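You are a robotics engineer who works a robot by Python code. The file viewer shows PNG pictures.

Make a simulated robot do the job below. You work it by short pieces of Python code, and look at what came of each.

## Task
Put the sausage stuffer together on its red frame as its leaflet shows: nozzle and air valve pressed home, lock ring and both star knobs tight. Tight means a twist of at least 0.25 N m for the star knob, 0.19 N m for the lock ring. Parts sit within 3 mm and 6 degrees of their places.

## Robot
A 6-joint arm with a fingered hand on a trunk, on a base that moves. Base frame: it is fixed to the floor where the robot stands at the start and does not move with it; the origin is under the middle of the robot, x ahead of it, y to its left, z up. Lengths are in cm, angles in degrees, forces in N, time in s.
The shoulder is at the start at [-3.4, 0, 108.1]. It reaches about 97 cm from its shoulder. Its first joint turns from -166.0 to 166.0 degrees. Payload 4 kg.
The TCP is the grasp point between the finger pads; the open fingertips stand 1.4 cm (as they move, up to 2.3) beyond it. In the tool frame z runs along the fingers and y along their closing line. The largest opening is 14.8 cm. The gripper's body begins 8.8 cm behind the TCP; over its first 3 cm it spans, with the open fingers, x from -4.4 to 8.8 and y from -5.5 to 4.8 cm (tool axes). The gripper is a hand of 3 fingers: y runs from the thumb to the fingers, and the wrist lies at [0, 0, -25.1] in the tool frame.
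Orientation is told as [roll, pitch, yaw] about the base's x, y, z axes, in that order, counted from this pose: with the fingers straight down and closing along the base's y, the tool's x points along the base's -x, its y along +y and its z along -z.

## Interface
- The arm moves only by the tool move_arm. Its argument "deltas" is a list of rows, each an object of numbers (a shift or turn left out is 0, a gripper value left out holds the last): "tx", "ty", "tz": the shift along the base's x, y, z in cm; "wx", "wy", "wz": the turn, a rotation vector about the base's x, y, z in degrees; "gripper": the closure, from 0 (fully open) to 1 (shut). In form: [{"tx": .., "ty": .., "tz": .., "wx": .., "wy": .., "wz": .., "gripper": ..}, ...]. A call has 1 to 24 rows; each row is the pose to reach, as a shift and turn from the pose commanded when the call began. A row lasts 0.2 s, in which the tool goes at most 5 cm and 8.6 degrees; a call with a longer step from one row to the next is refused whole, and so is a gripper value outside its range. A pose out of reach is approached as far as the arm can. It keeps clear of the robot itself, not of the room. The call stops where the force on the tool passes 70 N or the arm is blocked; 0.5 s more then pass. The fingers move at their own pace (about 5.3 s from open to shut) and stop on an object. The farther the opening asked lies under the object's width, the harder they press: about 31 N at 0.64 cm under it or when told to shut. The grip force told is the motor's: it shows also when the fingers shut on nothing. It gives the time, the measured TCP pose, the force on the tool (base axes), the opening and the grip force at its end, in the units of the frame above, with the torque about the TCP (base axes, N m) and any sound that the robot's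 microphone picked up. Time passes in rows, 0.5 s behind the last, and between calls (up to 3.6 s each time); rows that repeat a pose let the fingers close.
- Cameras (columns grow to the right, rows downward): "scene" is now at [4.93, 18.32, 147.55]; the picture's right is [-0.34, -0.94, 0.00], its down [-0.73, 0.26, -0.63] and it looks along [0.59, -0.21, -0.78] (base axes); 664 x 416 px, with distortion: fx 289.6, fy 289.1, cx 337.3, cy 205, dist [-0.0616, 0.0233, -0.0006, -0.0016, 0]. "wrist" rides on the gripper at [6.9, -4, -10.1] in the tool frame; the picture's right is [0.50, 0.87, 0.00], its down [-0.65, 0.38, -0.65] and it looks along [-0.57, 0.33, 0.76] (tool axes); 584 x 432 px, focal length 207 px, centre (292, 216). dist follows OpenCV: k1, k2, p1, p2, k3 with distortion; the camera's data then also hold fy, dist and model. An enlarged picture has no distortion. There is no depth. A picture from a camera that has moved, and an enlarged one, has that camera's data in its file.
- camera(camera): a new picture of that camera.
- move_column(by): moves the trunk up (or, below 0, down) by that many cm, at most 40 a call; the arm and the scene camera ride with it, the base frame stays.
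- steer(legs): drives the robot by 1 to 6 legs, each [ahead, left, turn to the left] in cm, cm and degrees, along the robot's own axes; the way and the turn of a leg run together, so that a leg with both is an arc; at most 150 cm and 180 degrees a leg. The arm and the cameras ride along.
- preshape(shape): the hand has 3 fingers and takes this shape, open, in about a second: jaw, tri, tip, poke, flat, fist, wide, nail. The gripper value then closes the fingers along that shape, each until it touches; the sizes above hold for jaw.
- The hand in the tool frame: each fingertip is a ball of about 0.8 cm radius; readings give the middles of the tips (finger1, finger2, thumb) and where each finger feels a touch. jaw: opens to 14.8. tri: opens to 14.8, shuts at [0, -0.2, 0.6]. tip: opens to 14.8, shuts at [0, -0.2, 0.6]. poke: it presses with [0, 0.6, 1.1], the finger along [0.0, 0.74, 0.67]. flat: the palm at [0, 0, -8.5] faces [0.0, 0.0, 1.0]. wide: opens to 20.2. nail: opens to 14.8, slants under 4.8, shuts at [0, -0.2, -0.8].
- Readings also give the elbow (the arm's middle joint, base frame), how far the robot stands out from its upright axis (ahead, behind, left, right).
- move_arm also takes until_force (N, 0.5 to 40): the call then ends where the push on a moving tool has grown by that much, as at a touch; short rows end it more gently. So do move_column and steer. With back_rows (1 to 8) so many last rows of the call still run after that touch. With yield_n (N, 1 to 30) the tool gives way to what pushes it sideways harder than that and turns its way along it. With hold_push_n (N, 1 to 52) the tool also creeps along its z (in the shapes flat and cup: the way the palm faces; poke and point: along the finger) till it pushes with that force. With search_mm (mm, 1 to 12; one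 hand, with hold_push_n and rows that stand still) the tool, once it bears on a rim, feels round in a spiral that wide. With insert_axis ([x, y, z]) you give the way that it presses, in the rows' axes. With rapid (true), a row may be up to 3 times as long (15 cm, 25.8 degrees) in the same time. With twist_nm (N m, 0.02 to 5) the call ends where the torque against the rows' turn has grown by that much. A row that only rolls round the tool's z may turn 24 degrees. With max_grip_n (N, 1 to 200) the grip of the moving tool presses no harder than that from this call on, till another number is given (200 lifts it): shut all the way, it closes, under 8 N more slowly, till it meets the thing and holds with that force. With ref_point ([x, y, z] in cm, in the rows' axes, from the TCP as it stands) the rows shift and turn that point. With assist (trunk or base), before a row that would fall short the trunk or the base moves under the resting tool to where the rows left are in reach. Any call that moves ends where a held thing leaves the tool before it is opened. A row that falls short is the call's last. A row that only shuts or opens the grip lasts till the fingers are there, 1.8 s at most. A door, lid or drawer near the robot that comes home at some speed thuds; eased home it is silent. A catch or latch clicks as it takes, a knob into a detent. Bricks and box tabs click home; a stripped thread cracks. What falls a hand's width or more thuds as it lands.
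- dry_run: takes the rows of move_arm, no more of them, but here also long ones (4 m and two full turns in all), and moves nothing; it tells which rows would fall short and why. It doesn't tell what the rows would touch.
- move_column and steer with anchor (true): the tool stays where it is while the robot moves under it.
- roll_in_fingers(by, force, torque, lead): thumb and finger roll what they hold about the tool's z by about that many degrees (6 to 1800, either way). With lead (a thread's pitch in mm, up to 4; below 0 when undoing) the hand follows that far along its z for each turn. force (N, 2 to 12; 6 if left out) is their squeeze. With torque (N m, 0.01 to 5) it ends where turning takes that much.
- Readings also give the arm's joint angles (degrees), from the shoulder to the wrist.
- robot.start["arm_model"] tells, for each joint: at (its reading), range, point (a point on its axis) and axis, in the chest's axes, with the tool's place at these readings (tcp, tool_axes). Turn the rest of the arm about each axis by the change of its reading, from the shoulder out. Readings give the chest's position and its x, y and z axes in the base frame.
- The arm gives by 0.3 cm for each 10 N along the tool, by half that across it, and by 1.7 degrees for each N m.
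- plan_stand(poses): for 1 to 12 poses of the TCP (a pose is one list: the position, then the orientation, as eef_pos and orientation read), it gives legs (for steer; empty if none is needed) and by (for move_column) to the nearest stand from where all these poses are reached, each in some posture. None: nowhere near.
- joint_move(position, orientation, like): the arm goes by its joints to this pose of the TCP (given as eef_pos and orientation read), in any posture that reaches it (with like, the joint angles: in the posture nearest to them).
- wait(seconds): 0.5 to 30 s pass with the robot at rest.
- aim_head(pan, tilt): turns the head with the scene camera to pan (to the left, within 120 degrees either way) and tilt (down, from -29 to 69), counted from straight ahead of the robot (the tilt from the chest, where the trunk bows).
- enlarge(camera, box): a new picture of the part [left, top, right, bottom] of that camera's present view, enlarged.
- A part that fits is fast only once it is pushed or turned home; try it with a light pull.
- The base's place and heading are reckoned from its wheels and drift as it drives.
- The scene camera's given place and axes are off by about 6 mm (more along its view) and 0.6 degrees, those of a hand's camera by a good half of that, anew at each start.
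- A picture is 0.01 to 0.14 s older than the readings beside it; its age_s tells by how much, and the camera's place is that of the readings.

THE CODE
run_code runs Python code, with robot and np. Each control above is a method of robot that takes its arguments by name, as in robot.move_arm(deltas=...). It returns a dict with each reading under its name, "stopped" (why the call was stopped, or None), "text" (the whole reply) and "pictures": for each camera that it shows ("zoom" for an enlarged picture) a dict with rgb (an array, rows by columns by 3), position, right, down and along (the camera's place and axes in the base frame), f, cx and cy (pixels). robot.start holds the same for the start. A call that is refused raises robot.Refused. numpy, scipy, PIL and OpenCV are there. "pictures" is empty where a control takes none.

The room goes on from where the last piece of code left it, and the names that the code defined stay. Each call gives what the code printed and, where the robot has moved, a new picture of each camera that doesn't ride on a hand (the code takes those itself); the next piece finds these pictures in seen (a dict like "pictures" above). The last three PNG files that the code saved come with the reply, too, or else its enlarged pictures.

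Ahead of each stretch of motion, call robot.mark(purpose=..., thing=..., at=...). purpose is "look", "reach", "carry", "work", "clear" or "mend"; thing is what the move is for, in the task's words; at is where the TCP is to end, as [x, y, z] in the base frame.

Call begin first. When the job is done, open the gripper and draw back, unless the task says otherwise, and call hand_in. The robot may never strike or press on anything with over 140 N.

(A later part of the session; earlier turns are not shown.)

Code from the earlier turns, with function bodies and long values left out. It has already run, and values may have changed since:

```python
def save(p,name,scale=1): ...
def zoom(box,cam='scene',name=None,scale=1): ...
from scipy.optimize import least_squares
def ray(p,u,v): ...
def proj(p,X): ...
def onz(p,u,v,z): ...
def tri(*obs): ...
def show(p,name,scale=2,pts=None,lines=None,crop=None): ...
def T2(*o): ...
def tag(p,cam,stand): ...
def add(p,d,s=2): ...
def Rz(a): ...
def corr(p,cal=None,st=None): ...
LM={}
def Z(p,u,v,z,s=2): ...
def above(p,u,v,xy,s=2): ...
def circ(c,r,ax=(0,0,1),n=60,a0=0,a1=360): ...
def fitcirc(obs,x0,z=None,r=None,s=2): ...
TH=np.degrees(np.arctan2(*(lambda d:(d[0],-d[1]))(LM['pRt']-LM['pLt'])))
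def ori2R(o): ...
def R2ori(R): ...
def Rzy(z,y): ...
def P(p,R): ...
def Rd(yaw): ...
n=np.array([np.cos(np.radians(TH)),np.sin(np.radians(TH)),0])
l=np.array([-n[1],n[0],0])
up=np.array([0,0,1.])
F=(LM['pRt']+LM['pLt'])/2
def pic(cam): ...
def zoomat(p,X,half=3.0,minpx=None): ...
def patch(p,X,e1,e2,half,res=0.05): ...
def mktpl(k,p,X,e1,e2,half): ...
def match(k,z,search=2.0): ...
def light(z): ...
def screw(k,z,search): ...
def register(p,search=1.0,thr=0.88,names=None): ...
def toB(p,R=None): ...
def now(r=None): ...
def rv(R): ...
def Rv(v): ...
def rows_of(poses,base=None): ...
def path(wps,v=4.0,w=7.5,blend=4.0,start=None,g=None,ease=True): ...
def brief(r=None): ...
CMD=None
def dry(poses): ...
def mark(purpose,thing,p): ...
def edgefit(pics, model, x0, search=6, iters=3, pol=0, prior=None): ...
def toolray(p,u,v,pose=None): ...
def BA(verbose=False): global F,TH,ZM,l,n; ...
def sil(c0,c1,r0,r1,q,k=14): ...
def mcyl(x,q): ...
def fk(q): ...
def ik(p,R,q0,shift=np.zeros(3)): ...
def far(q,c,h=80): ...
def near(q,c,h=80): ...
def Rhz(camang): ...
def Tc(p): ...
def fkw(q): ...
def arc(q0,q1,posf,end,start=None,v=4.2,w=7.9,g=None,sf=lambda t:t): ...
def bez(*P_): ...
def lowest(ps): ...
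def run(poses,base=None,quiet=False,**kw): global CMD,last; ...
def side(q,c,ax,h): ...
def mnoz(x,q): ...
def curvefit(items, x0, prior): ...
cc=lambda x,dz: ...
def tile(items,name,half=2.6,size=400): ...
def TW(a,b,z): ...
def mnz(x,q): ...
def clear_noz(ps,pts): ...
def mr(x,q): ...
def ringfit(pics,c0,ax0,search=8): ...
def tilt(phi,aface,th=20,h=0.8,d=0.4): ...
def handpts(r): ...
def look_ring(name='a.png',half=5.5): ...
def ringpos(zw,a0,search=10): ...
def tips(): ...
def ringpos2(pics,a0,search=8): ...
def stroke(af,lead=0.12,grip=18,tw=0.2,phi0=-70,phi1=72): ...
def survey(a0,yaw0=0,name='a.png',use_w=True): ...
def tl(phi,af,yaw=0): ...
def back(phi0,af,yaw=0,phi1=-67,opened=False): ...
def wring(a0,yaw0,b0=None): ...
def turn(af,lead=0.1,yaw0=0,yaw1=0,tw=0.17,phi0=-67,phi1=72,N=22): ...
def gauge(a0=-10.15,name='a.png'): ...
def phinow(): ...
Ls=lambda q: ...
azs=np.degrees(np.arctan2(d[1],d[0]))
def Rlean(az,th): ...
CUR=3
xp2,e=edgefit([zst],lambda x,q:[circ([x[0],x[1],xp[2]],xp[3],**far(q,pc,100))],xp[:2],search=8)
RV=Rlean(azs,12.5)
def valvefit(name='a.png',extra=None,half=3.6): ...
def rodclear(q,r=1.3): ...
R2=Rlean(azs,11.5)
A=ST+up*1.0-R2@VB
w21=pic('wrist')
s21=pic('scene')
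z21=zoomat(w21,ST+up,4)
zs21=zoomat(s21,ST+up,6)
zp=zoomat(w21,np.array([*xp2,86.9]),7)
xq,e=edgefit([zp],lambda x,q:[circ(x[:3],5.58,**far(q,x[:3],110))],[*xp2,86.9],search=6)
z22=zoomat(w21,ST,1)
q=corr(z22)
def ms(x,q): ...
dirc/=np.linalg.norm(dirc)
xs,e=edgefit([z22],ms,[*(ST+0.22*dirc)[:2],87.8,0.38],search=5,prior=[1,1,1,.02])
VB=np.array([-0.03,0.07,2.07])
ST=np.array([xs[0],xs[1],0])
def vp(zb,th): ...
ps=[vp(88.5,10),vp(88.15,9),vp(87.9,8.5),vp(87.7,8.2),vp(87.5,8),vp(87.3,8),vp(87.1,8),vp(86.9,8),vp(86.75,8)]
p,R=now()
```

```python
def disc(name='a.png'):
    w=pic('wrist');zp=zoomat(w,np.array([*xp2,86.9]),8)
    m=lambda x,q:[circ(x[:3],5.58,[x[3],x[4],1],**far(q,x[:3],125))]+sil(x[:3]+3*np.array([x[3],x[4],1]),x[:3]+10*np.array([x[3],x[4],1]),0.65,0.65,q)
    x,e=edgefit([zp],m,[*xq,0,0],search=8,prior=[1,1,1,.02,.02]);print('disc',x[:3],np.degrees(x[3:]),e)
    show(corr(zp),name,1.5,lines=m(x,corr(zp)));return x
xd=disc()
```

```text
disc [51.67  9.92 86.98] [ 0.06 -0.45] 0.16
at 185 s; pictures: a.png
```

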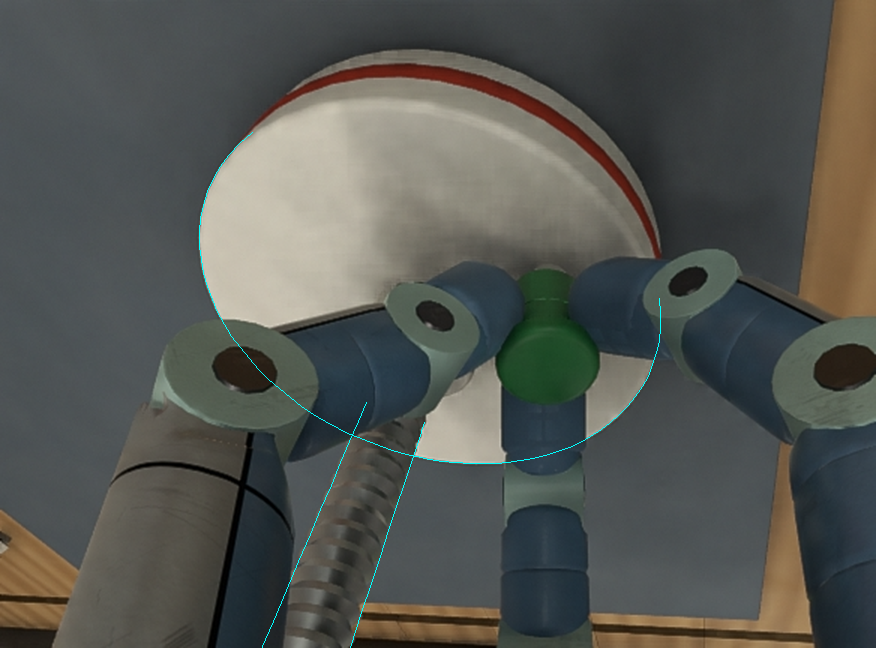

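```python
p,R=now();b=p+R@VB;e_=Rz(azs)[:,0];R3=Rv(np.cross(up,e_)*1.0)@R
mark('work','air valve',p-up*0.8)
run([(b-up*d-R3@VB,R3) for d in(0.1,0.3,0.5,0.7,0.9,1.05)],until_force=10)
x,b_,z=valvefit(half=2.6);p,R=now();print(p+R@VB)
```

```text
world [48.78  7.59 89.37] | orientation: [-4.3, -7.8, 70.8] | contact_force: [0.3, 0.0, 2.5] | ft_torque: [0.2, -0.22, -0.01] | grip_width: 1.23 | finger_force: 7.9 | fingertips: [[1.15, 0.63, 0.45], [-1.2, 0.69, 0.6], [-0.02, -1.34, 0.63]] | touch: [[0.67, 0.45, 0.55], [-0.64, 0.45, 0.52], [-0.02, -0.8, 0.65]] | joint angles: [-32.5, 12.4, 0.0, 128.9, -17.2, 22.8, -93.5] | joints allow a turn about the tool's z of: [260.0, -80.0] | stopped in row 6: the force on the tool changed by as much as was asked; the commanded pose now lies on the row's line, as far along as the tool got
valve head (tool) [-0.    0.17 -0.16] tilt [-0.36  0.13] bottom [48.83  7.84 87.62] [-0.01  0.17  1.76] 0.27
[48.96  7.85 87.32]
at 186 s; pictures: scene, a.png
```

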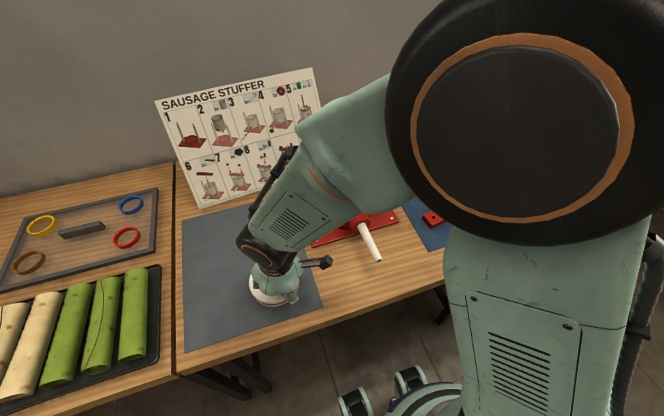

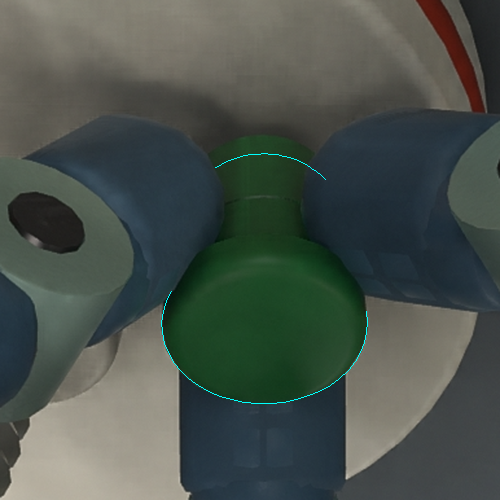

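```python
p,R=now();piv=np.array([0,0,1.0]);b=p+R@piv;R3=Rv(np.cross(up,e_)*1.7)@R
run([(b-up*d-e_*0.08-R3@piv,R3) for d in(0.0,0.2,0.4,0.6,0.8,0.95)],until_force=13)
x,b_,z=valvefit(half=2.6);p,R=now();print(p+R@VB)
```

```text
world [48.75  7.69 88.66] | orientation: [-5.0, -9.0, 71.0] | contact_force: [1.3, 1.5, 11.0] | ft_torque: [0.04, -0.03, -0.01] | grip_width: 1.34 | finger_force: 7.7 | fingertips: [[1.09, 0.62, 0.45], [-1.14, 0.6, 0.64], [0.07, -1.45, 0.48]] | touch: [[0.6, 0.36, 0.48], [-0.74, 0.38, 0.61], [-0.12, -0.75, 0.48]] | joint angles: [-32.5, 12.9, 0.0, 130.0, -19.8, 20.1, -91.0] | joints allow a turn about the tool's z of: [260.0, -80.0] | heard: snap
valve head (tool) [-0.   -0.1  -0.48] tilt [12.06 -0.33] bottom [48.92  7.45 87.23] [ 0.39 -0.11  1.4 ] 0.29
[48.97  7.99 86.62]
at 188 s; pictures: scene, a.png
```

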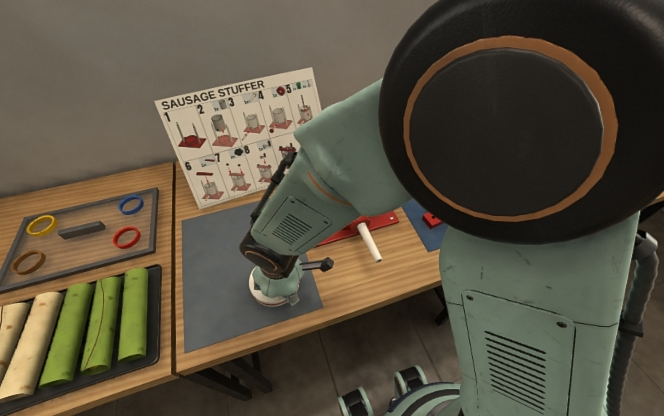

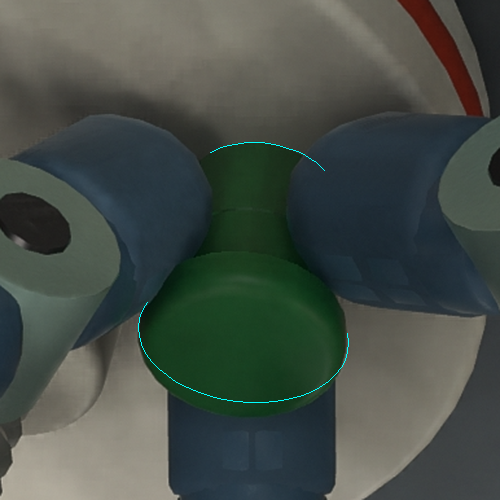

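```python
b0=CMD;run([(b0[0]+up*d,R3) for d in(0.3,0.55,0.65,0.65)],base=b0)
```

```text
world [48.68  7.62 88.94] | orientation: [-4.9, -8.7, 71.0] | contact_force: [1.7, 0.7, -3.0] | ft_torque: [0.04, -0.03, 0.0] | grip_width: 1.25 | finger_force: 7.9 | fingertips: [[1.16, 0.63, 0.5], [-1.14, 0.6, 0.64], [-0.01, -1.49, 0.62]] | touch: [[0.74, 0.42, 0.46], [-0.72, 0.49, 0.57], [-0.12, -0.89, 0.49]] | joint angles: [-32.5, 12.6, 0.0, 129.9, -19.2, 20.7, -91.5] | joints allow a turn about the tool's z of: [260.0, -80.0]
at 189 s; pictures: scene
```

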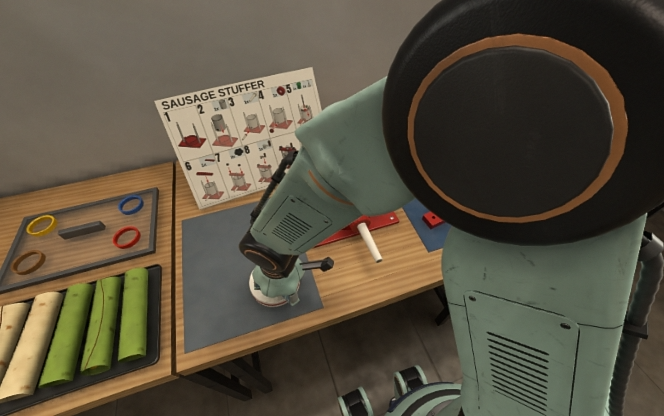

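```python
p,R=now();RD=np.array([51.55,10.03,0]);Rp0=Rd(TH+200-210)
mark('clear','air valve',p+up*20+e_*2.5)
b0=(CMD[0]-up*0.15,R3)
run([b0,(*b0,0.78)],base=CMD,quiet=True)
mark('reach','piston',RD+up*100)
ps=path([(b0[0]+up*4+e_*0.5,R3),(b0[0]+up*22+e_*2.0,Rlean(azs,4)),(RD+up*112.5,Rd(TH+215-210)),(RD+up*110.5,Rp0)],blend=2.0,g=0.78,start=b0)
print([(round(q[0][2]),)+rodclear(q,2.4) for q in ps])
run(ps,base=CMD)
w23=pic('wrist');register(w23);zq=zoomat(w23,LM['rod'],1.5);show(w23,'a.png',1.5);show(zq,'b.png',1.5)
```

```text
[(91, 2.0, 4.8), (94, 2.2, 5.1), (98, 2.4, 5.2), (102, 2.6, 5.3), (105, 2.9, 5.4), (109, 3.1, 5.5), (111, 2.6, 5.0), (111, 1.6, 4.0), (112, 0.8, 3.0), (112, 0.7, 2.1), (112, 1.2, 1.1), (112, 2.0, 0.1), (112, 2.7, -0.7), (111, 2.7, -0.6), (111, 2.7, -0.6), (110, 2.7, -0.6)]
world [ 51.47  10.09 110.36] | orientation: [-0.1, 0.2, 10.1] | contact_force: [0.1, 0.1, -0.4] | ft_torque: [0.0, 0.0, 0.01] | grip_width: 3.24 | finger_force: 0.2 | fingertips: [[2.07, 1.15, 0.61], [-2.09, 1.13, 0.6], [0.02, -2.33, 0.51]] | joint angles: [-33.2, 3.7, 0.0, 98.7, -5.4, 70.0, -45.6] | joints allow a turn about the tool's z of: [210.0, -120.0]
wrist matched ['sFR', 'sFL', 'mL_FL', 'mL_BL']
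at 194 s; pictures: scene, a.png, b.png
```

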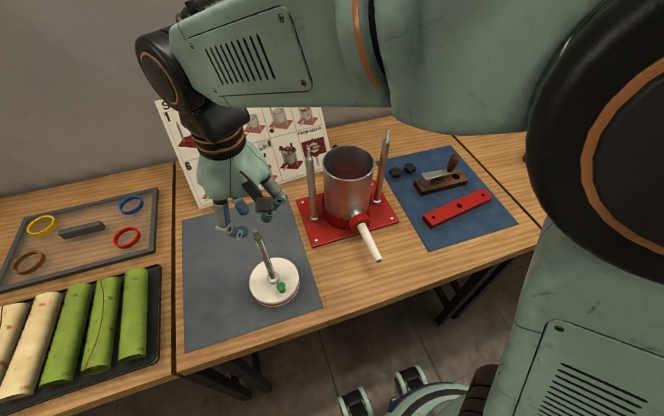

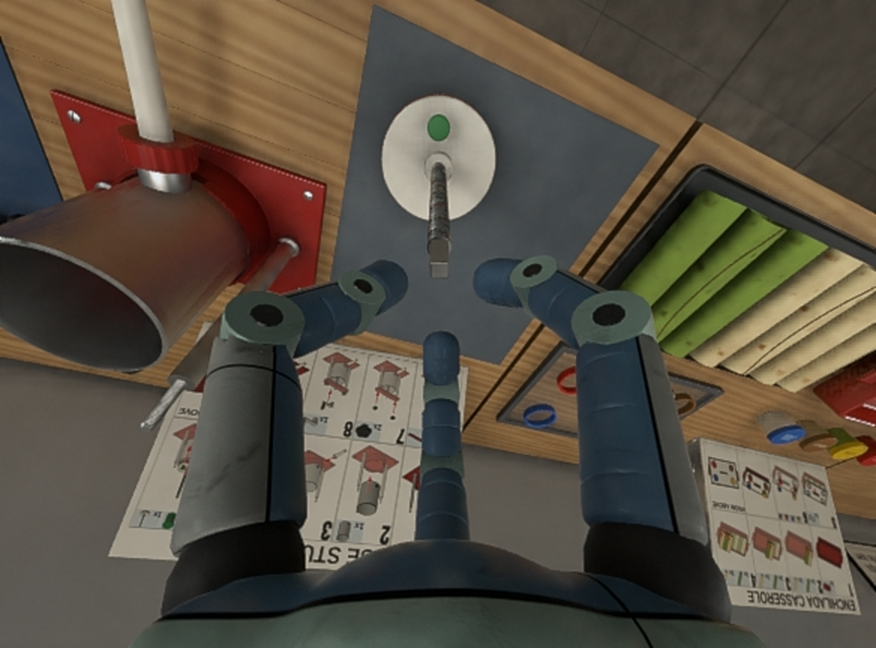

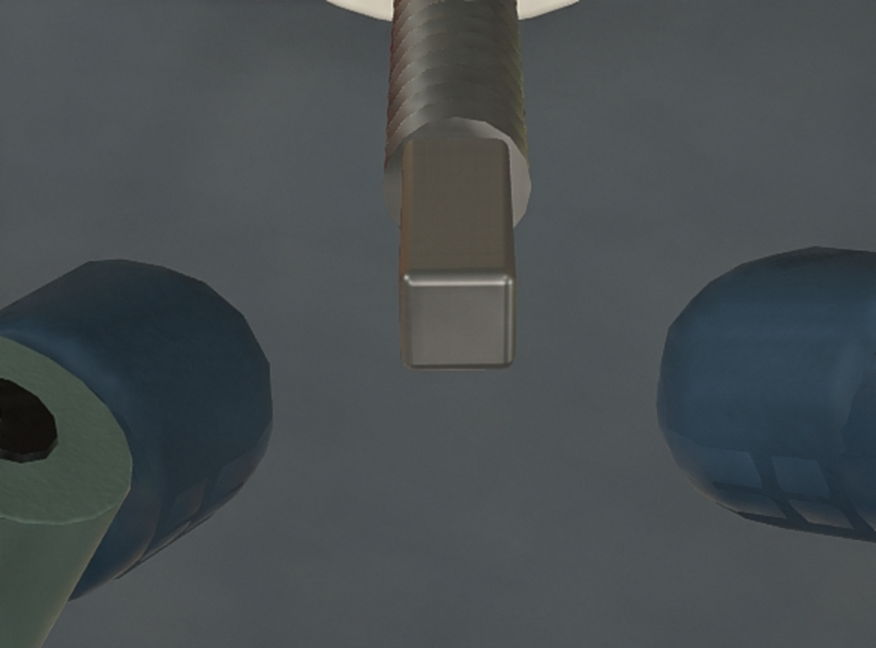

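```python
s23=pic('scene');register(s23);BA()
zc=zoomat(s23,TW(0,0,103),8);zs=zoomat(s23,TW(-13,0,90.4),8);zw=tag(zoom([0,0,190,260],'wrist'),'wrist',CUR);zwr=zoomat(w23,TW(-9,0,90.4),6)
CY,e=edgefit([zc,zw],lambda x,q:[circ(TW(*x[:3]),5.82)],[0,0,103.06],search=8);print('rim',CY,e)
def m(x,q):
    ax=Rz(x[0])@n;o=TW(0,CY[1],x[3]);f=o+x[1]*ax
    L=sil(f-ax*1,o-14*ax,1.07,1.0,q)+[circ(f+2.08*ax,2.47,ax,n=25,**side(q,f,ax,65)),circ(f,2.47,ax,n=40)]
    if q['cam']=='scene': L+=[circ(o+x[2]*ax,0.7,ax,n=25)]
    return L
x,e=edgefit([zs,zwr],m,[0,-9.8,-20.15,90.38],search=8,iters=4);print('yaw,face,tip,z',x,e)
tile([(zs,TW(-13,0,90.4),m(x,corr(zs))),(zwr,TW(-9,0,90.4),m(x,corr(zwr)))],'a.png',size=520,half=7.5)
zp=zoomat(s23,RD+up*87,6);zpw=zoomat(w23,RD+up*87,7)
xq,e=edgefit([zp,zpw],lambda x,q:[circ(x[:3],5.58,**far(q,x[:3],110))],RD+up*86.9,search=6);print('disc',xq,e)
xv,e=edgefit([zp,zpw],lambda x,q:[circ(x[:3],1.0,n=30,**far(q,x[:3],110))],[48.9,7.8,88.9],search=8);print('valve head',xv,e,np.degrees(np.arctan2(*(xv-xq)[1::-1]))-TH+360)
cs=[Z(zq,u,v,106.64,1.5) for u,v in[(401,272),(516,272),(514,368),(404,368)]];print('square',np.mean(cs,0),np.linalg.norm(cs[1]-cs[0]),np.degrees(np.arctan2(*(cs[1]-cs[0]+cs[2]-cs[3])[1::-1]))-TH,'shoulder',above(zq,457,183,xq,1.5))
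tile([(zp,xv-up,[circ([xv[0],xv[1],86.9],0.82)])],'b.png',half=2.5)
```

```text
scene matched ['sFR', 'sFL', 'mR_BR', 'mR_FL', 'mR_FR', 'mL_FR', 'mL_FL', 'mL_BL', 'L3', 'sBL']
rms 0.57 n 163
scene [ 0.3   0.03 -1.14  0.63 -0.01 -0.47] [0.07 0.06 0.05]
wrist [-0.03 -0.24 -0.04 -0.04 -0.25  0.26] [0.03 0.05 0.05]
stand {1: array([0., 0., 0.]), 0: array([-0.11, -0.16, -0.19]), 2: array([-0.28,  0.2 ,  0.35]), 3: array([-0.24,  0.35,  0.59])}
F [73.65 -6.53 85.05] [ 73.59  -6.53 109.96] TH 20.55 ZM 84.06
rim [ -0.04  -0.01 102.98] 0.21
yaw,face,tip,z [  0.96  -9.79 -20.01  90.09] 0.51
disc [51.28  9.85 87.32] 0.36
valve head [48.66  7.59 89.53] 0.34 200.31149673138478
square [ 51.42  10.15 106.64] 0.9577688141348086 109.83095852939545 shoulder [ 51.2    9.95 104.7 ]
at 194 s; pictures: a.png, b.png
```

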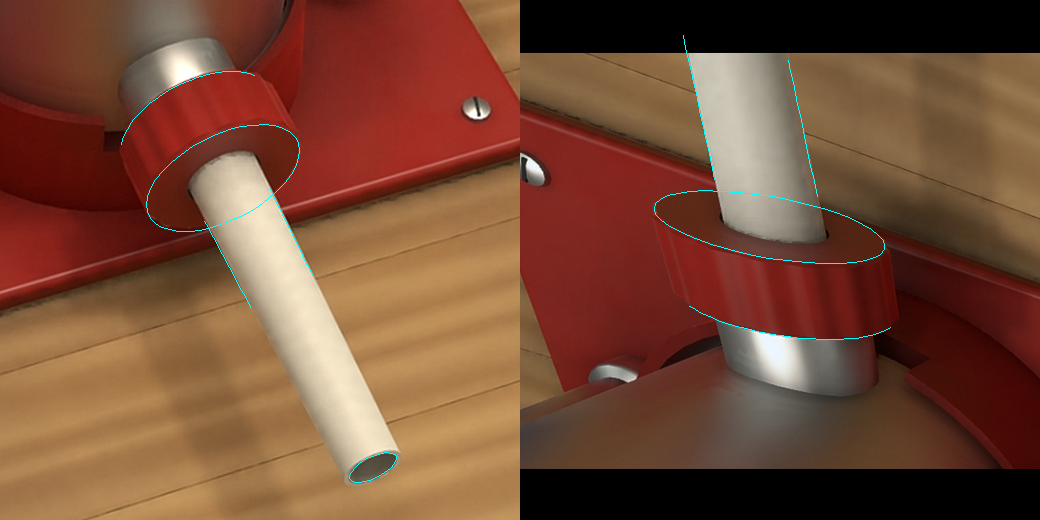

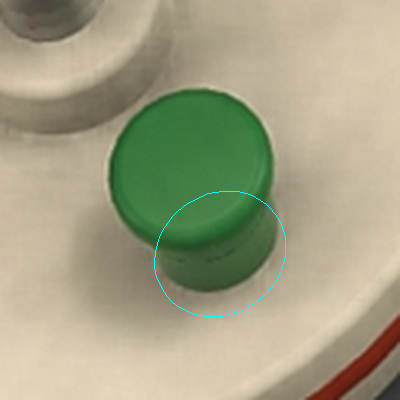

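```python
G=np.array([51.48,10.10,100.0]);p,R=now()
run(path([(G,R)],v=3.2,g=0.85)+[(G,R,1.0)],base=((p+CMD[0])/2,R),max_grip_n=25)
```

```text
world [51.41 10.04 99.96] | orientation: [-0.1, 0.2, 10.2] | contact_force: [-0.3, 0.1, 0.4] | ft_torque: [0.02, -0.01, 0.02] | grip_width: 1.1 | finger_force: 16.9 | fingertips: [[0.94, 0.52, 0.5], [-1.02, 0.63, 0.48], [0.02, -1.25, 0.59]] | touch: [[0.52, 0.2, 0.53], [-0.47, 0.29, 0.47], [-0.23, -0.77, 0.52]] | joint angles: [-32.0, 9.7, 0.0, 108.8, -6.1, 53.8, -45.1] | joints allow a turn about the tool's z of: [210.0, -120.0]
at 197 s; pictures: scene
```

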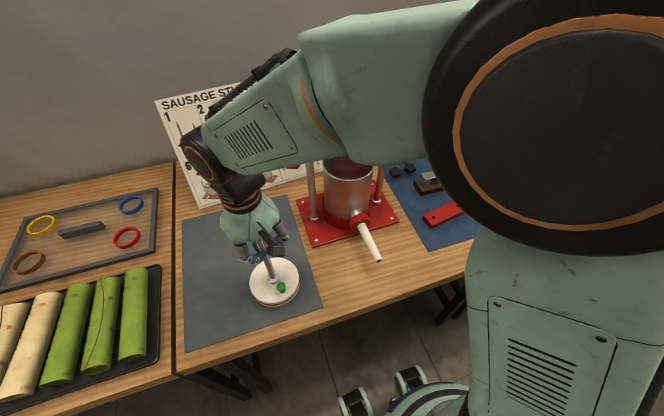

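```python
p,R=now();Rp1=Rz(70)@Rd(10.2+0.59);T=TW(CY[0],CY[1],120.2)
mark('carry','piston',TW(0,0,104.1))
ps=path([(p+up*12,R),(TW(-13,3,122.3),Rz(-12)@Rp1),(TW(-5,0,122.3),Rp1),(T+up*1,Rp1),(T,Rp1)],blend=3,v=3.3);print(len(ps));dry(ps)
run(ps,base=CMD);print(Tc(now()[0]))
def pistonfit(name='a.png'):
    p,R=now();c0=p+R[:,2]*13.06;s=pic('scene');w=pic('wrist');zs=zoomat(s,c0-up*2,9);zw=zoomat(w,c0-up*2,8)
    def m(x,q):
        ax=np.array([x[3],x[4],1.]);return [circ(x[:3],5.58,ax,**far(q,x[:3],110))]+sil(x[:3]+3*ax,x[:3]+11*ax,0.66,0.66,q)
    x,e=edgefit([zs,zw],m,[*c0,0,0],search=10,iters=4,prior=[1,1,1,.02,.02]);ax=np.array([x[3],x[4],1.]);print('piston top',Tc(x[:3]),'bottom',Tc(x[:3]-2.8*ax),'tilt',np.degrees(x[3:]),e)
    c,e=edgefit([zw],lambda y,q:[circ(TW(y[0],y[1],102.98),5.82,**near(q,F,70))],CY[:2],search=5);print('rim by wrist',c,e)
    v,e=edgefit([zw],lambda y,q:[circ(x[:3]+Rz(TH+y[0])[:,0]*y[1]+2.1*ax,1.0,n=30)],[270,3.47],search=10);print('valve az',v,e)
    tile([(z,c0-up*2,m(x,corr(z))+[circ(TW(*CY),5.82,**near(corr(z),F,80))]) for z in(zs,zw)],name,size=550,half=8);return x,c,v
xp_,c,v=pistonfit()
```

```text
18
every row is in reach
fingertips at the last pose, as now bent (base frame): [[73.2, -7.7, 119.7], [73.4, -5.8, 119.8], [75.1, -7.1, 119.7]]
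world [ 73.68  -6.57 120.28] | orientation: [0.1, -0.3, 80.2] | contact_force: [-0.2, -1.3, -4.8] | ft_torque: [-0.03, 0.02, 0.04] | grip_width: 1.12 | finger_force: 25.0 | fingertips: [[0.94, 0.52, 0.5], [-0.99, 0.51, 0.56], [0.02, -1.25, 0.59]] | touch: [[0.54, 0.13, 0.56], [-0.7, 0.18, 0.46], [-0.07, -0.94, 0.47]] | joint angles: [1.4, 16.0, 0.0, 62.5, 0.6, 91.9, -151.7] | joints allow a turn about the tool's z of: [320.0, -20.0]
[  0.05  -0.06 120.28]
piston top [ -0.1   -0.26 107.09] bottom [ -0.17  -0.31 104.29] tilt [0.99 1.44] 0.33
rim by wrist [ 0.09 -0.09] 0.08
valve az [272.52   3.52] 0.22
at 201 s; pictures: scene, a.png
```

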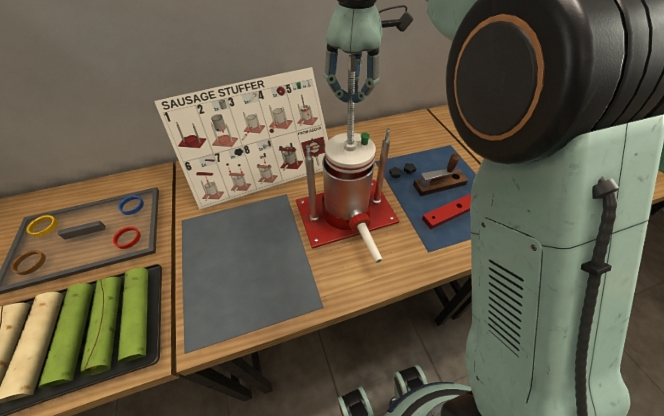

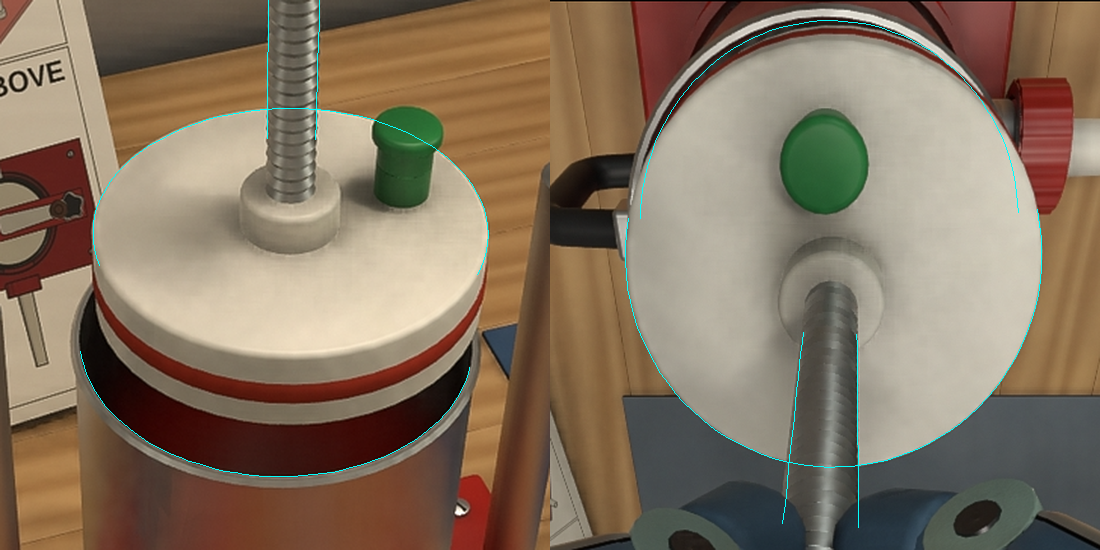

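```python
b0=CMD;Rp2=Rz(-2)@b0[1];d=0.19*n+0.26*l
ps=[(b0[0]+d-up*z,Rp2) for z in(0.4,0.9,1.3,1.7,2.2,2.8,3.6,4.5)]+[(b0[0]+d*(1-t)-up*(4.5+10.5*t),Rp2) for t in np.linspace(0,1,9)[1:]]+[(b0[0]-up*z,Rp2) for z in(15.4,15.7,16,16.3,16.6,16.9)]
run(ps,base=CMD,until_force=8);print(Tc(now()[0]))
w=pic('wrist');show(w,'a.png',1.4)
```

```text
world [ 73.52  -6.51 103.99] | orientation: [0.1, -0.4, 78.3] | contact_force: [-0.9, -0.7, -3.0] | ft_torque: [0.06, 0.01, 0.02] | grip_width: 1.17 | finger_force: 25.2 | fingertips: [[0.94, 0.52, 0.5], [-0.99, 0.5, 0.59], [0.02, -1.25, 0.59]] | touch: [[0.5, 0.11, 0.45], [-0.64, 0.21, 0.59], [-0.16, -0.86, 0.49]] | joint angles: [1.3, 18.1, 0.0, 86.1, 0.7, 66.2, -150.1] | joints allow a turn about the tool's z of: [320.0, -20.0] | stopped in row 22: the force on the tool changed by as much as was asked; the commanded pose now lies on the row's line, as far along as the tool got
[ -0.08   0.06 103.99]
at 209 s; pictures: scene, a.png
```

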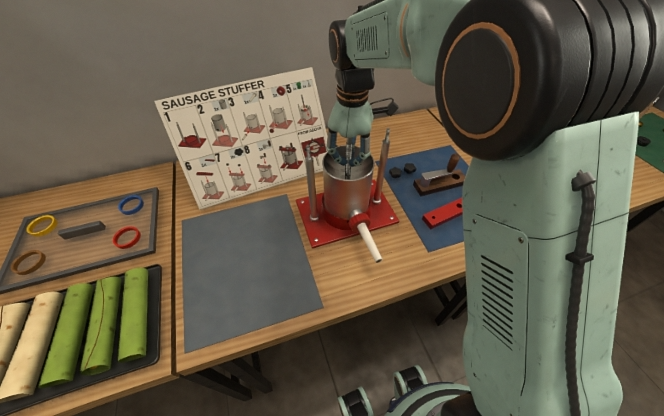

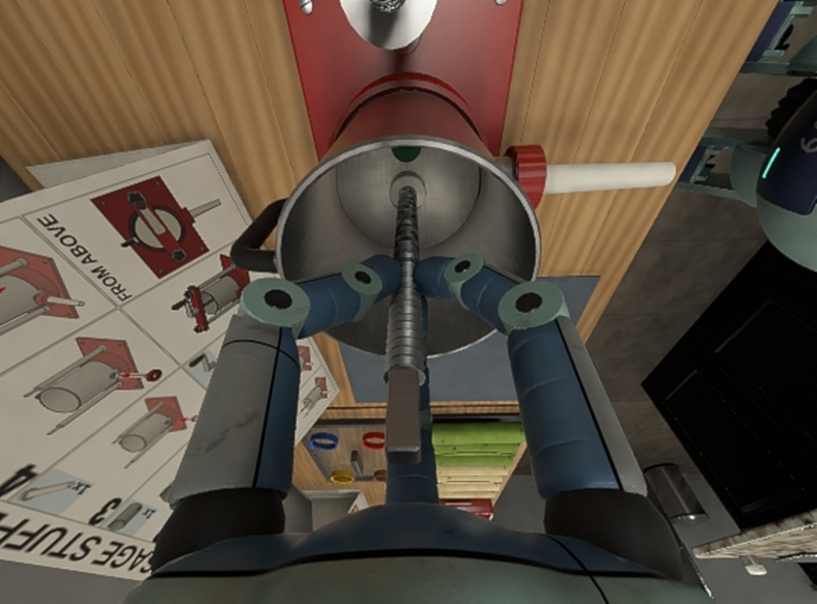

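```python
w=pic('wrist');RT=TW(0,0,110.68);zq=zoomat(w,RT-up*0.8,1.8)
def sqm(x,q,h=0.47):
    c=TW(x[0],x[1],x[2]);Q=Rz(TH+x[3]);C=[c+Q@np.array([a,b,0])*h for a,b in((1,1),(-1,1),(-1,-1),(1,-1))];t=np.linspace(0.2,0.8,8)[:,None];L=[]
    for i in range(4):
        A,B=C[i],C[(i+1)%4];nrm=(A+B)/2-c;vis=nrm@(q['position']-(A+B)/2)>0
        L.append(A+t*(B-A)-up*(x[4] if vis else 0.03))
    return L
sq,e=edgefit([zq],lambda x,q:sqm(x,q)+sil(TW(x[0],x[1],x[2]-2.6),TW(x[0],x[1],x[2]-4),0.66,0.66,q),[-0.1,0.1,110.68,0,2.2],search=25,iters=5,prior=[1,1,.05,5,.2]);print(sq,e)
show(corr(zq),'a.png',1.3,lines=sqm(sq,corr(zq)))
```

```text
[  0.09  -0.69 110.79  -0.36   1.91] 0.24
at 209 s; pictures: a.png
```

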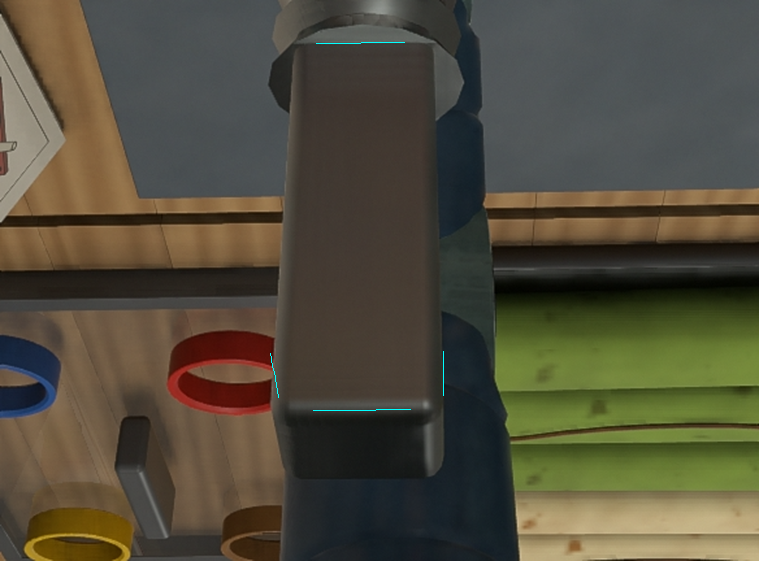

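```python
p,R=now();bd=LM['barR']-LM['barL'];bd/=np.linalg.norm(bd);bn=np.cross(up,bd);azb=np.degrees(np.arctan2(bn[1],bn[0]));Rb=Rd(azb-90);BC=(LM['barL']+LM['barM']+LM['barR'])/3;print(BC,azb,np.linalg.norm(LM['barR']-LM['barL']),np.linalg.norm(LM['pRt']-LM['pLt']))
G=BC+bn*0.85;G[2]=86.0
mark('clear','piston',p+up*11)
run([(p,R,0.8)]+[(p+up*z,R,0.7) for z in(1.6,5,9)],quiet=True)
mark('reach','crossbar',G)
ps=path([(p+up*12.5,Rz(-10)@R),(TW(-10,-24,115),Rz(25)@Rb),(G+up*7,Rb)],blend=3,g=0.5,start=CMD,v=4.4,w=8.0);print(len(ps))
run(ps,base=CMD)
w25=pic('wrist');s25=pic('scene');register(w25);zb=tag(zoom([0,0,584,432],'wrist'),'wrist',CUR)
show(corr(w25),'a.png',1.5,pts=[LM['barL'],LM['barM'],LM['barR']])
```

```text
[ 74.79 -38.33  86.19] 27.611993284322406 18.419257471029525 18.38884604005184
22
world [ 75.67 -37.94  92.97] | orientation: [0.0, 0.1, -63.2] | contact_force: [-0.3, 0.4, 0.0] | ft_torque: [0.01, -0.04, 0.0] | grip_width: 7.35 | finger_force: 0.1 | fingertips: [[3.88, 2.23, 0.54], [-3.89, 2.23, 0.7], [0.03, -4.43, 0.63]] | joint angles: [36.2, 28.3, 0.0, 91.6, 7.1, 52.8, -47.2] | joints allow a turn about the tool's z of: [220.0, -120.0]
wrist matched ['mR_BL']
at 215 s; pictures: scene, a.png
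```

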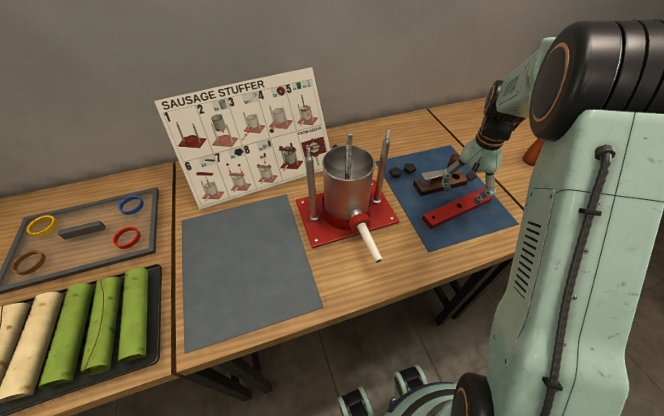

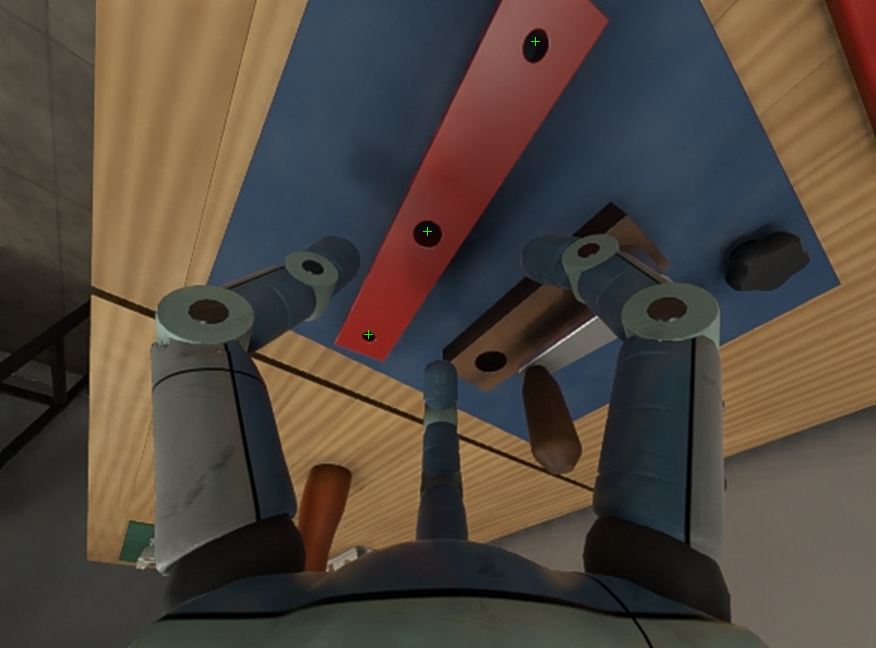

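```python
zt=zoomat(s25,TW(0,0,108),12);zq2=zoomat(s25,RT,3)
rodm=lambda x,q:sil(TW(x[0],x[1],101),TW(x[0],x[1],108),0.66,0.66,q)
show(corr(zt),'a.png',1.6,pts=[LM['pRt'],LM['pLt'],RT],lines=rodm([0,0],corr(zt)),crop=(100,60,560,350))
Gb=G+np.array([0.06,-0.05,0])
run(path([(Gb,Rb)],v=3,g=0.54)+[(Gb,Rb,1.0)],max_grip_n=20)
def barfit(name='b.png',half=None):
    p,R=now();w=pic('wrist');c0=p+R@BH[:3];pics=[z for z in[zoomat(w,c0+R[:,0]*s,2.8) for s in(9.2,0,-9.2)] if z is not None]
    def pts(x):
        Q=R@Rv(x[3:6]);c=p+R@x[:3];return c,Q
    def m(x,q):
        c,Q=pts(x);t=np.linspace(-10.5,10.5,40)[:,None]
        return [circ(c+Q[:,0]*s,r_,Q[:,2],n=24) for s,r_ in((9.2,x[6]),(0,x[7]),(-9.2,x[6]))]+[c+Q[:,0]*t+Q[:,1]*2.0,c+Q[:,0]*t-Q[:,1]*2.0+Q[:,2]*2.0]
    x,e=edgefit(pics,m,BH,search=8,iters=4,prior=[.3,.3,.1,1,1,2,.1,.1]);c,Q=pts(x);print('bar in hand',x,e,'holes',Tc(c+Q[:,0]*9.2),Tc(c),Tc(c-Q[:,0]*9.2))
    show(corr(w),name,1.5,lines=m(x,None));return x,c,Q,w
BH=np.array([0,-0.85,-0.2,0,0,0,0.52,0.82]);BH,c,Q,w=barfit()
```

```text
world [ 75.5  -38.04  85.97] | orientation: [0.0, 0.0, -63.2] | contact_force: [1.7, -0.2, 1.0] | ft_torque: [-0.03, -0.02, -0.01] | grip_width: 4.42 | finger_force: 19.9 | fingertips: [[1.64, 1.64, 0.23], [-1.12, 1.55, 0.34], [0.0, -3.39, 0.68]] | touch: [[1.68, 1.05, 0.18], [-1.11, 1.13, 0.37], [0.04, -2.88, 0.51]] | joint angles: [35.5, 34.4, 0.0, 94.0, 7.9, 44.2, -47.8] | joints allow a turn about the tool's z of: [220.0, -120.0]
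bar in hand [-0.03 -0.87 -0.32 -1.53  0.33 -0.32  0.54  0.83] 0.42 holes [-11.3  -21.17  86.34] [-10.16 -30.3   86.29] [ -9.01 -39.43  86.23]
at 219 s; pictures: scene, a.png, b.png
```

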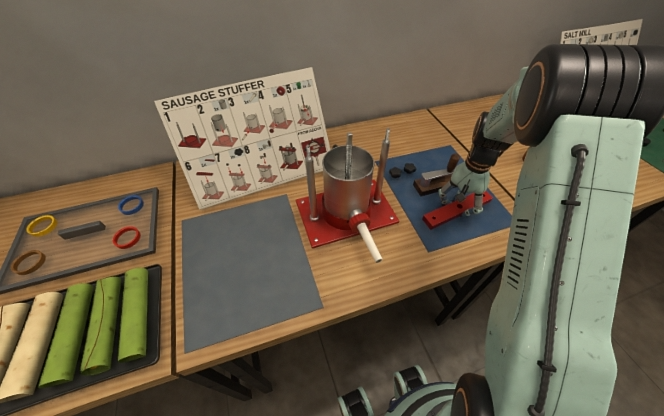

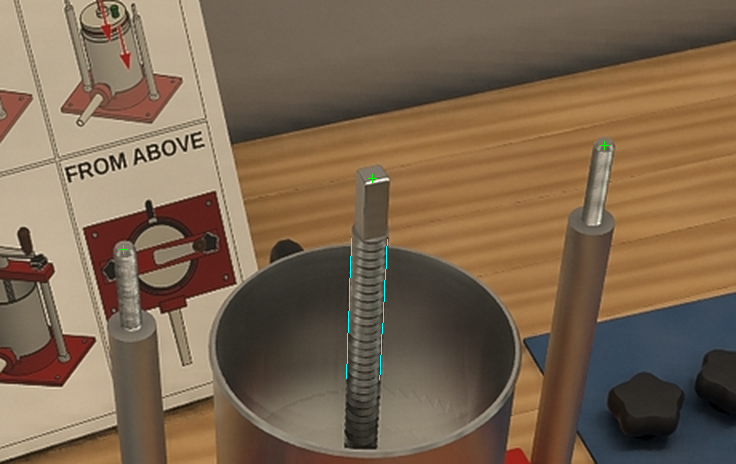

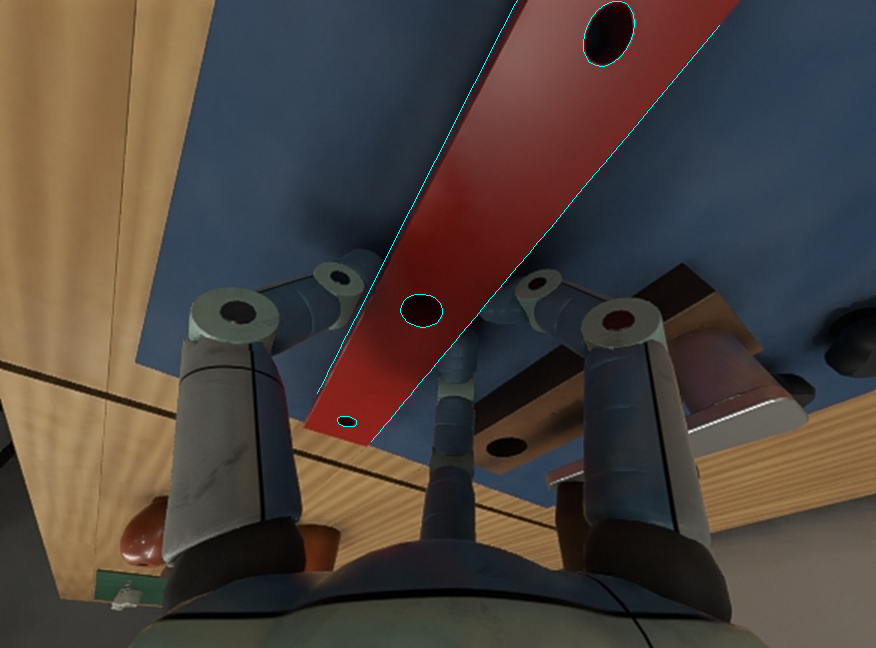

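```python
PM=(LM['pRt']+LM['pLt'])/2;pd=LM['pLt']-LM['pRt'];azp=np.degrees(np.arctan2(pd[1],pd[0]));QT=Rd(azp-180)
def barpose(ztop,BH): R=QT@Rv(BH[3:6]).T;return np.array([PM[0],PM[1],ztop])-R@BH[:3],R
p,R=now();T=barpose(114.2,BH*[1,1,1,0,0,1,1,1])
mark('carry','crossbar',barpose(108.5,BH)[0])
ps=path([(p+up*10-n*0.5,R),(TW(-9,-24,115.5),T[1]),(T[0]+up*1.8,T[1]),T],blend=3,v=3.6);run(ps,base=CMD)
BH,c,Q,w=barfit()
zt2=zoomat(pic('scene'),TW(0,0,111),13)
def barlines(c,Q):
    C=[c+Q[:,0]*a*11.2+Q[:,1]*b*2 for a,b in((1,1),(-1,1),(-1,-1),(1,-1),(1,1))];return [np.array(C),np.array(C[2:])+Q[:,2]*2]+[circ(c+Q[:,0]*s,r_,Q[:,2]) for s,r_ in((9.2,.54),(0,.83),(-9.2,.54))]
show(corr(zt2),'a.png',1.8,lines=barlines(c,Q),crop=(80,60,590,350))
```

```text
world [ 74.28  -6.31 114.07] | orientation: [0.2, 0.2, -70.5] | contact_force: [-0.3, 0.0, -4.8] | ft_torque: [0.0, -0.03, 0.0] | grip_width: 4.27 | finger_force: 20.2 | fingertips: [[1.29, 1.31, 0.04], [-0.82, 1.47, 0.2], [0.09, -3.64, 0.73]] | touch: [[1.31, 0.85, 0.39], [-0.81, 0.83, 0.5], [0.06, -3.21, 0.67]] | joint angles: [1.2, 16.8, 0.0, 71.7, 0.4, 82.0, -0.9] | joints allow a turn about the tool's z of: [170.0, -170.0]
bar in hand [ 0.02 -1.15 -0.16 -3.97 -0.91 -2.4   0.52  0.69] 0.2 holes [ -0.76   9.2  114.1 ] [ -0.45   0.   114.23] [ -0.15  -9.19 114.36]
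at 223 s; pictures: scene, b.png, a.png
```

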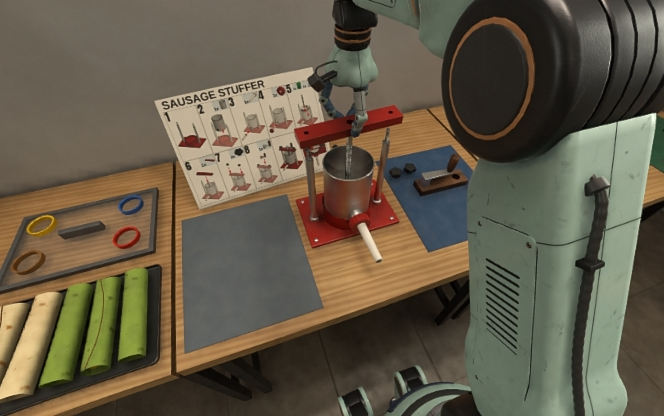

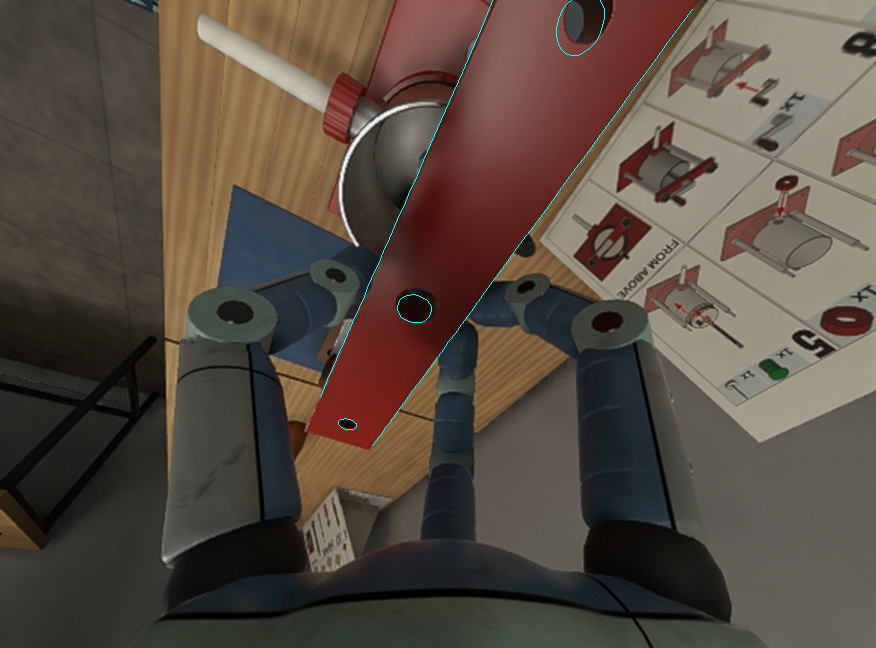

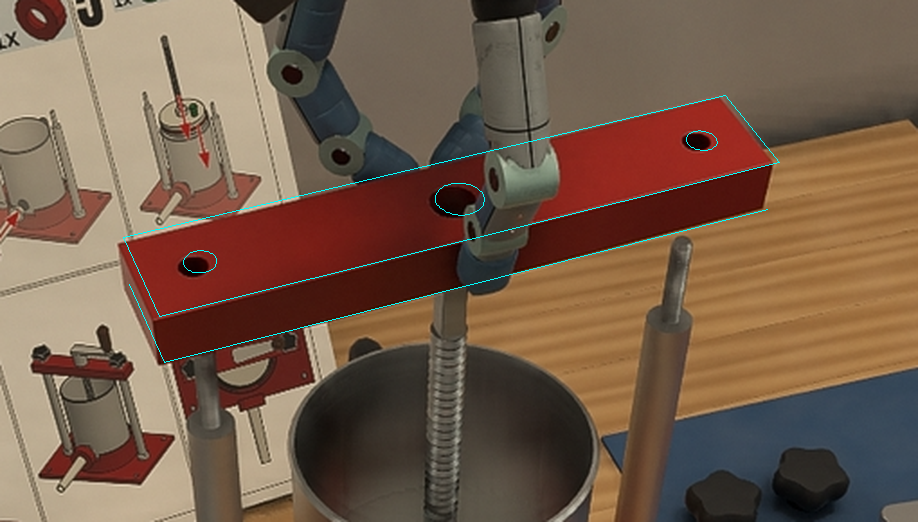

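```python
def barfit2(x0,search=6):
    p,R=now();w=pic('wrist');s=pic('scene');c0=p+R@x0[:3]
    pics=[z for z in[zoomat(w,c0+R[:,0]*s_,3.2) for s_ in(8.2,0,-9.2)]+[zoomat(s,c0+R[:,0]*s_,4) for s_ in(7,-7)] if z is not None]
    pts=lambda x:(p+R@x[:3],R@Rv(x[3:6]))
    def m(x,q):
        c,Q=pts(x);t=np.linspace(-10.5,10.5,30)[:,None]
        if q['cam']=='scene': c=c+x[6:9]
        return [circ(c+Q[:,0]*s,r_,Q[:,2],n=24) for s,r_ in((9.2,.54),(0,.83),(-9.2,.54))]+[c+Q[:,0]*t+Q[:,1]*1.99,c+Q[:,0]*t-Q[:,1]*1.99+Q[:,2]*1.99]
    x,e=edgefit(pics,m,[*x0[:6],0,0,0],search=search,iters=4,prior=[.3,.3,.3,2,2,2,.02,.02,.02]);c,Q=pts(x)
    print('bar in hand',x,e,'\nlower holes',*[Tc(c+Q[:,0]*s_+Q[:,2]*2) for s_ in(9.2,0,-9.2)],'\nstuds',Tc(LM['pLt']),Tc(LM['pRt']))
    show(corr(w),'b.png',1.3,lines=m(x,w),crop=(150,0,500,330));show(corr(zoomat(s,c0,13)),'a.png',1.8,lines=barlines(c+x[6:9],Q),crop=(80,100,590,350));return x,c,Q
p,R=now()
def r_(x):
    c=p+R@x[:3];Q=R@Rv(x[3:6]);H3=[c+Q[:,0]*s for s in(9.2,0,-9.2)]
    return np.concatenate([(proj(corr(w),H3)-np.array([(588,13),(416,305),(347,424)])/1.5).ravel(),(proj(corr(zt2),H3)-np.array([(195,266),(454,200),(699,141)])/1.8-[80,60]).ravel()*0.5,[x[3]+4]])
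o=least_squares(r_,BH[:6]);print(o.x,o.fun)
BH,c,Q=barfit2(o.x,8)
```

```text
[ 0.26 -1.2  -0.19 -4.   -1.52 -2.04] [-0.25  0.05  0.13  0.12 -0.28 -0.14 -0.56 -0.35 -0.11  0.13 -0.48 -0.16
  0.  ]
bar in hand [ 0.26 -1.16 -0.22 -3.32 -1.56 -2.13  0.33 -0.01 -0.34] 0.23 
lower holes [ -0.6    9.39 112.06] [ -0.34   0.19 112.29] [ -0.09  -9.   112.52] 
studs [  0.01   9.2  109.95] [ -0.06  -9.19 109.98]
at 223 s; pictures: b.png, a.png
```

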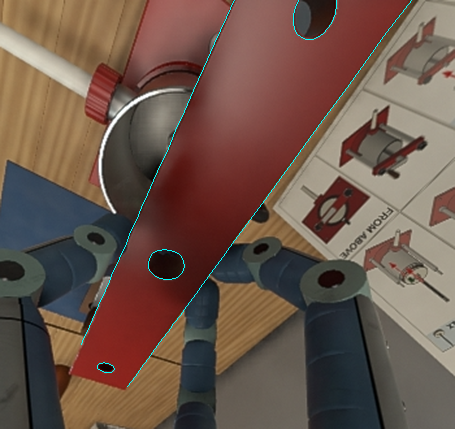

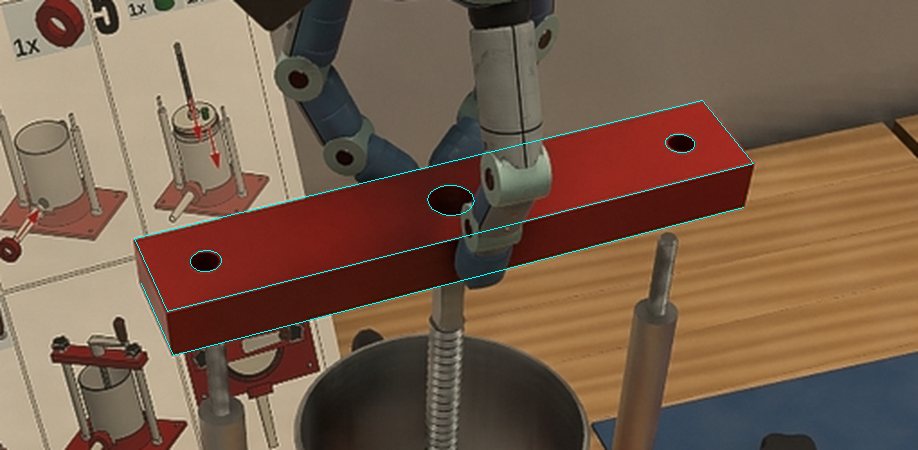

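```python
run([barpose(z,BH) for z in(113.7,113.2,112.9,112.6,112.35)],until_force=3.5)
BH,c,Q=barfit2(BH,8)
```

```text
world [ 74.82  -6.28 111.81] | orientation: [-3.6, 1.4, -72.4] | contact_force: [0.8, 0.1, -3.7] | ft_torque: [0.04, -0.04, -0.04] | grip_width: 4.27 | finger_force: 19.9 | fingertips: [[1.3, 1.31, 0.29], [-0.82, 1.47, 0.2], [0.09, -3.64, 0.73]] | touch: [[1.37, 0.79, 0.48], [-0.87, 0.86, 0.49], [-0.03, -3.27, 0.6]] | joint angles: [2.1, 20.7, 0.0, 68.9, 1.8, 84.5, -0.3] | joints allow a turn about the tool's z of: [170.0, -170.0]
bar in hand [ 0.16 -1.08 -0.18 -3.23 -2.1  -2.24  0.2  -0.1  -0.06] 0.24 
lower holes [  0.15   9.19 109.96] [  0.14  -0.01 110.06] [  0.13  -9.21 110.16] 
studs [  0.01   9.2  109.95] [ -0.06  -9.19 109.98]
at 224 s; pictures: scene, b.png, a.png
```

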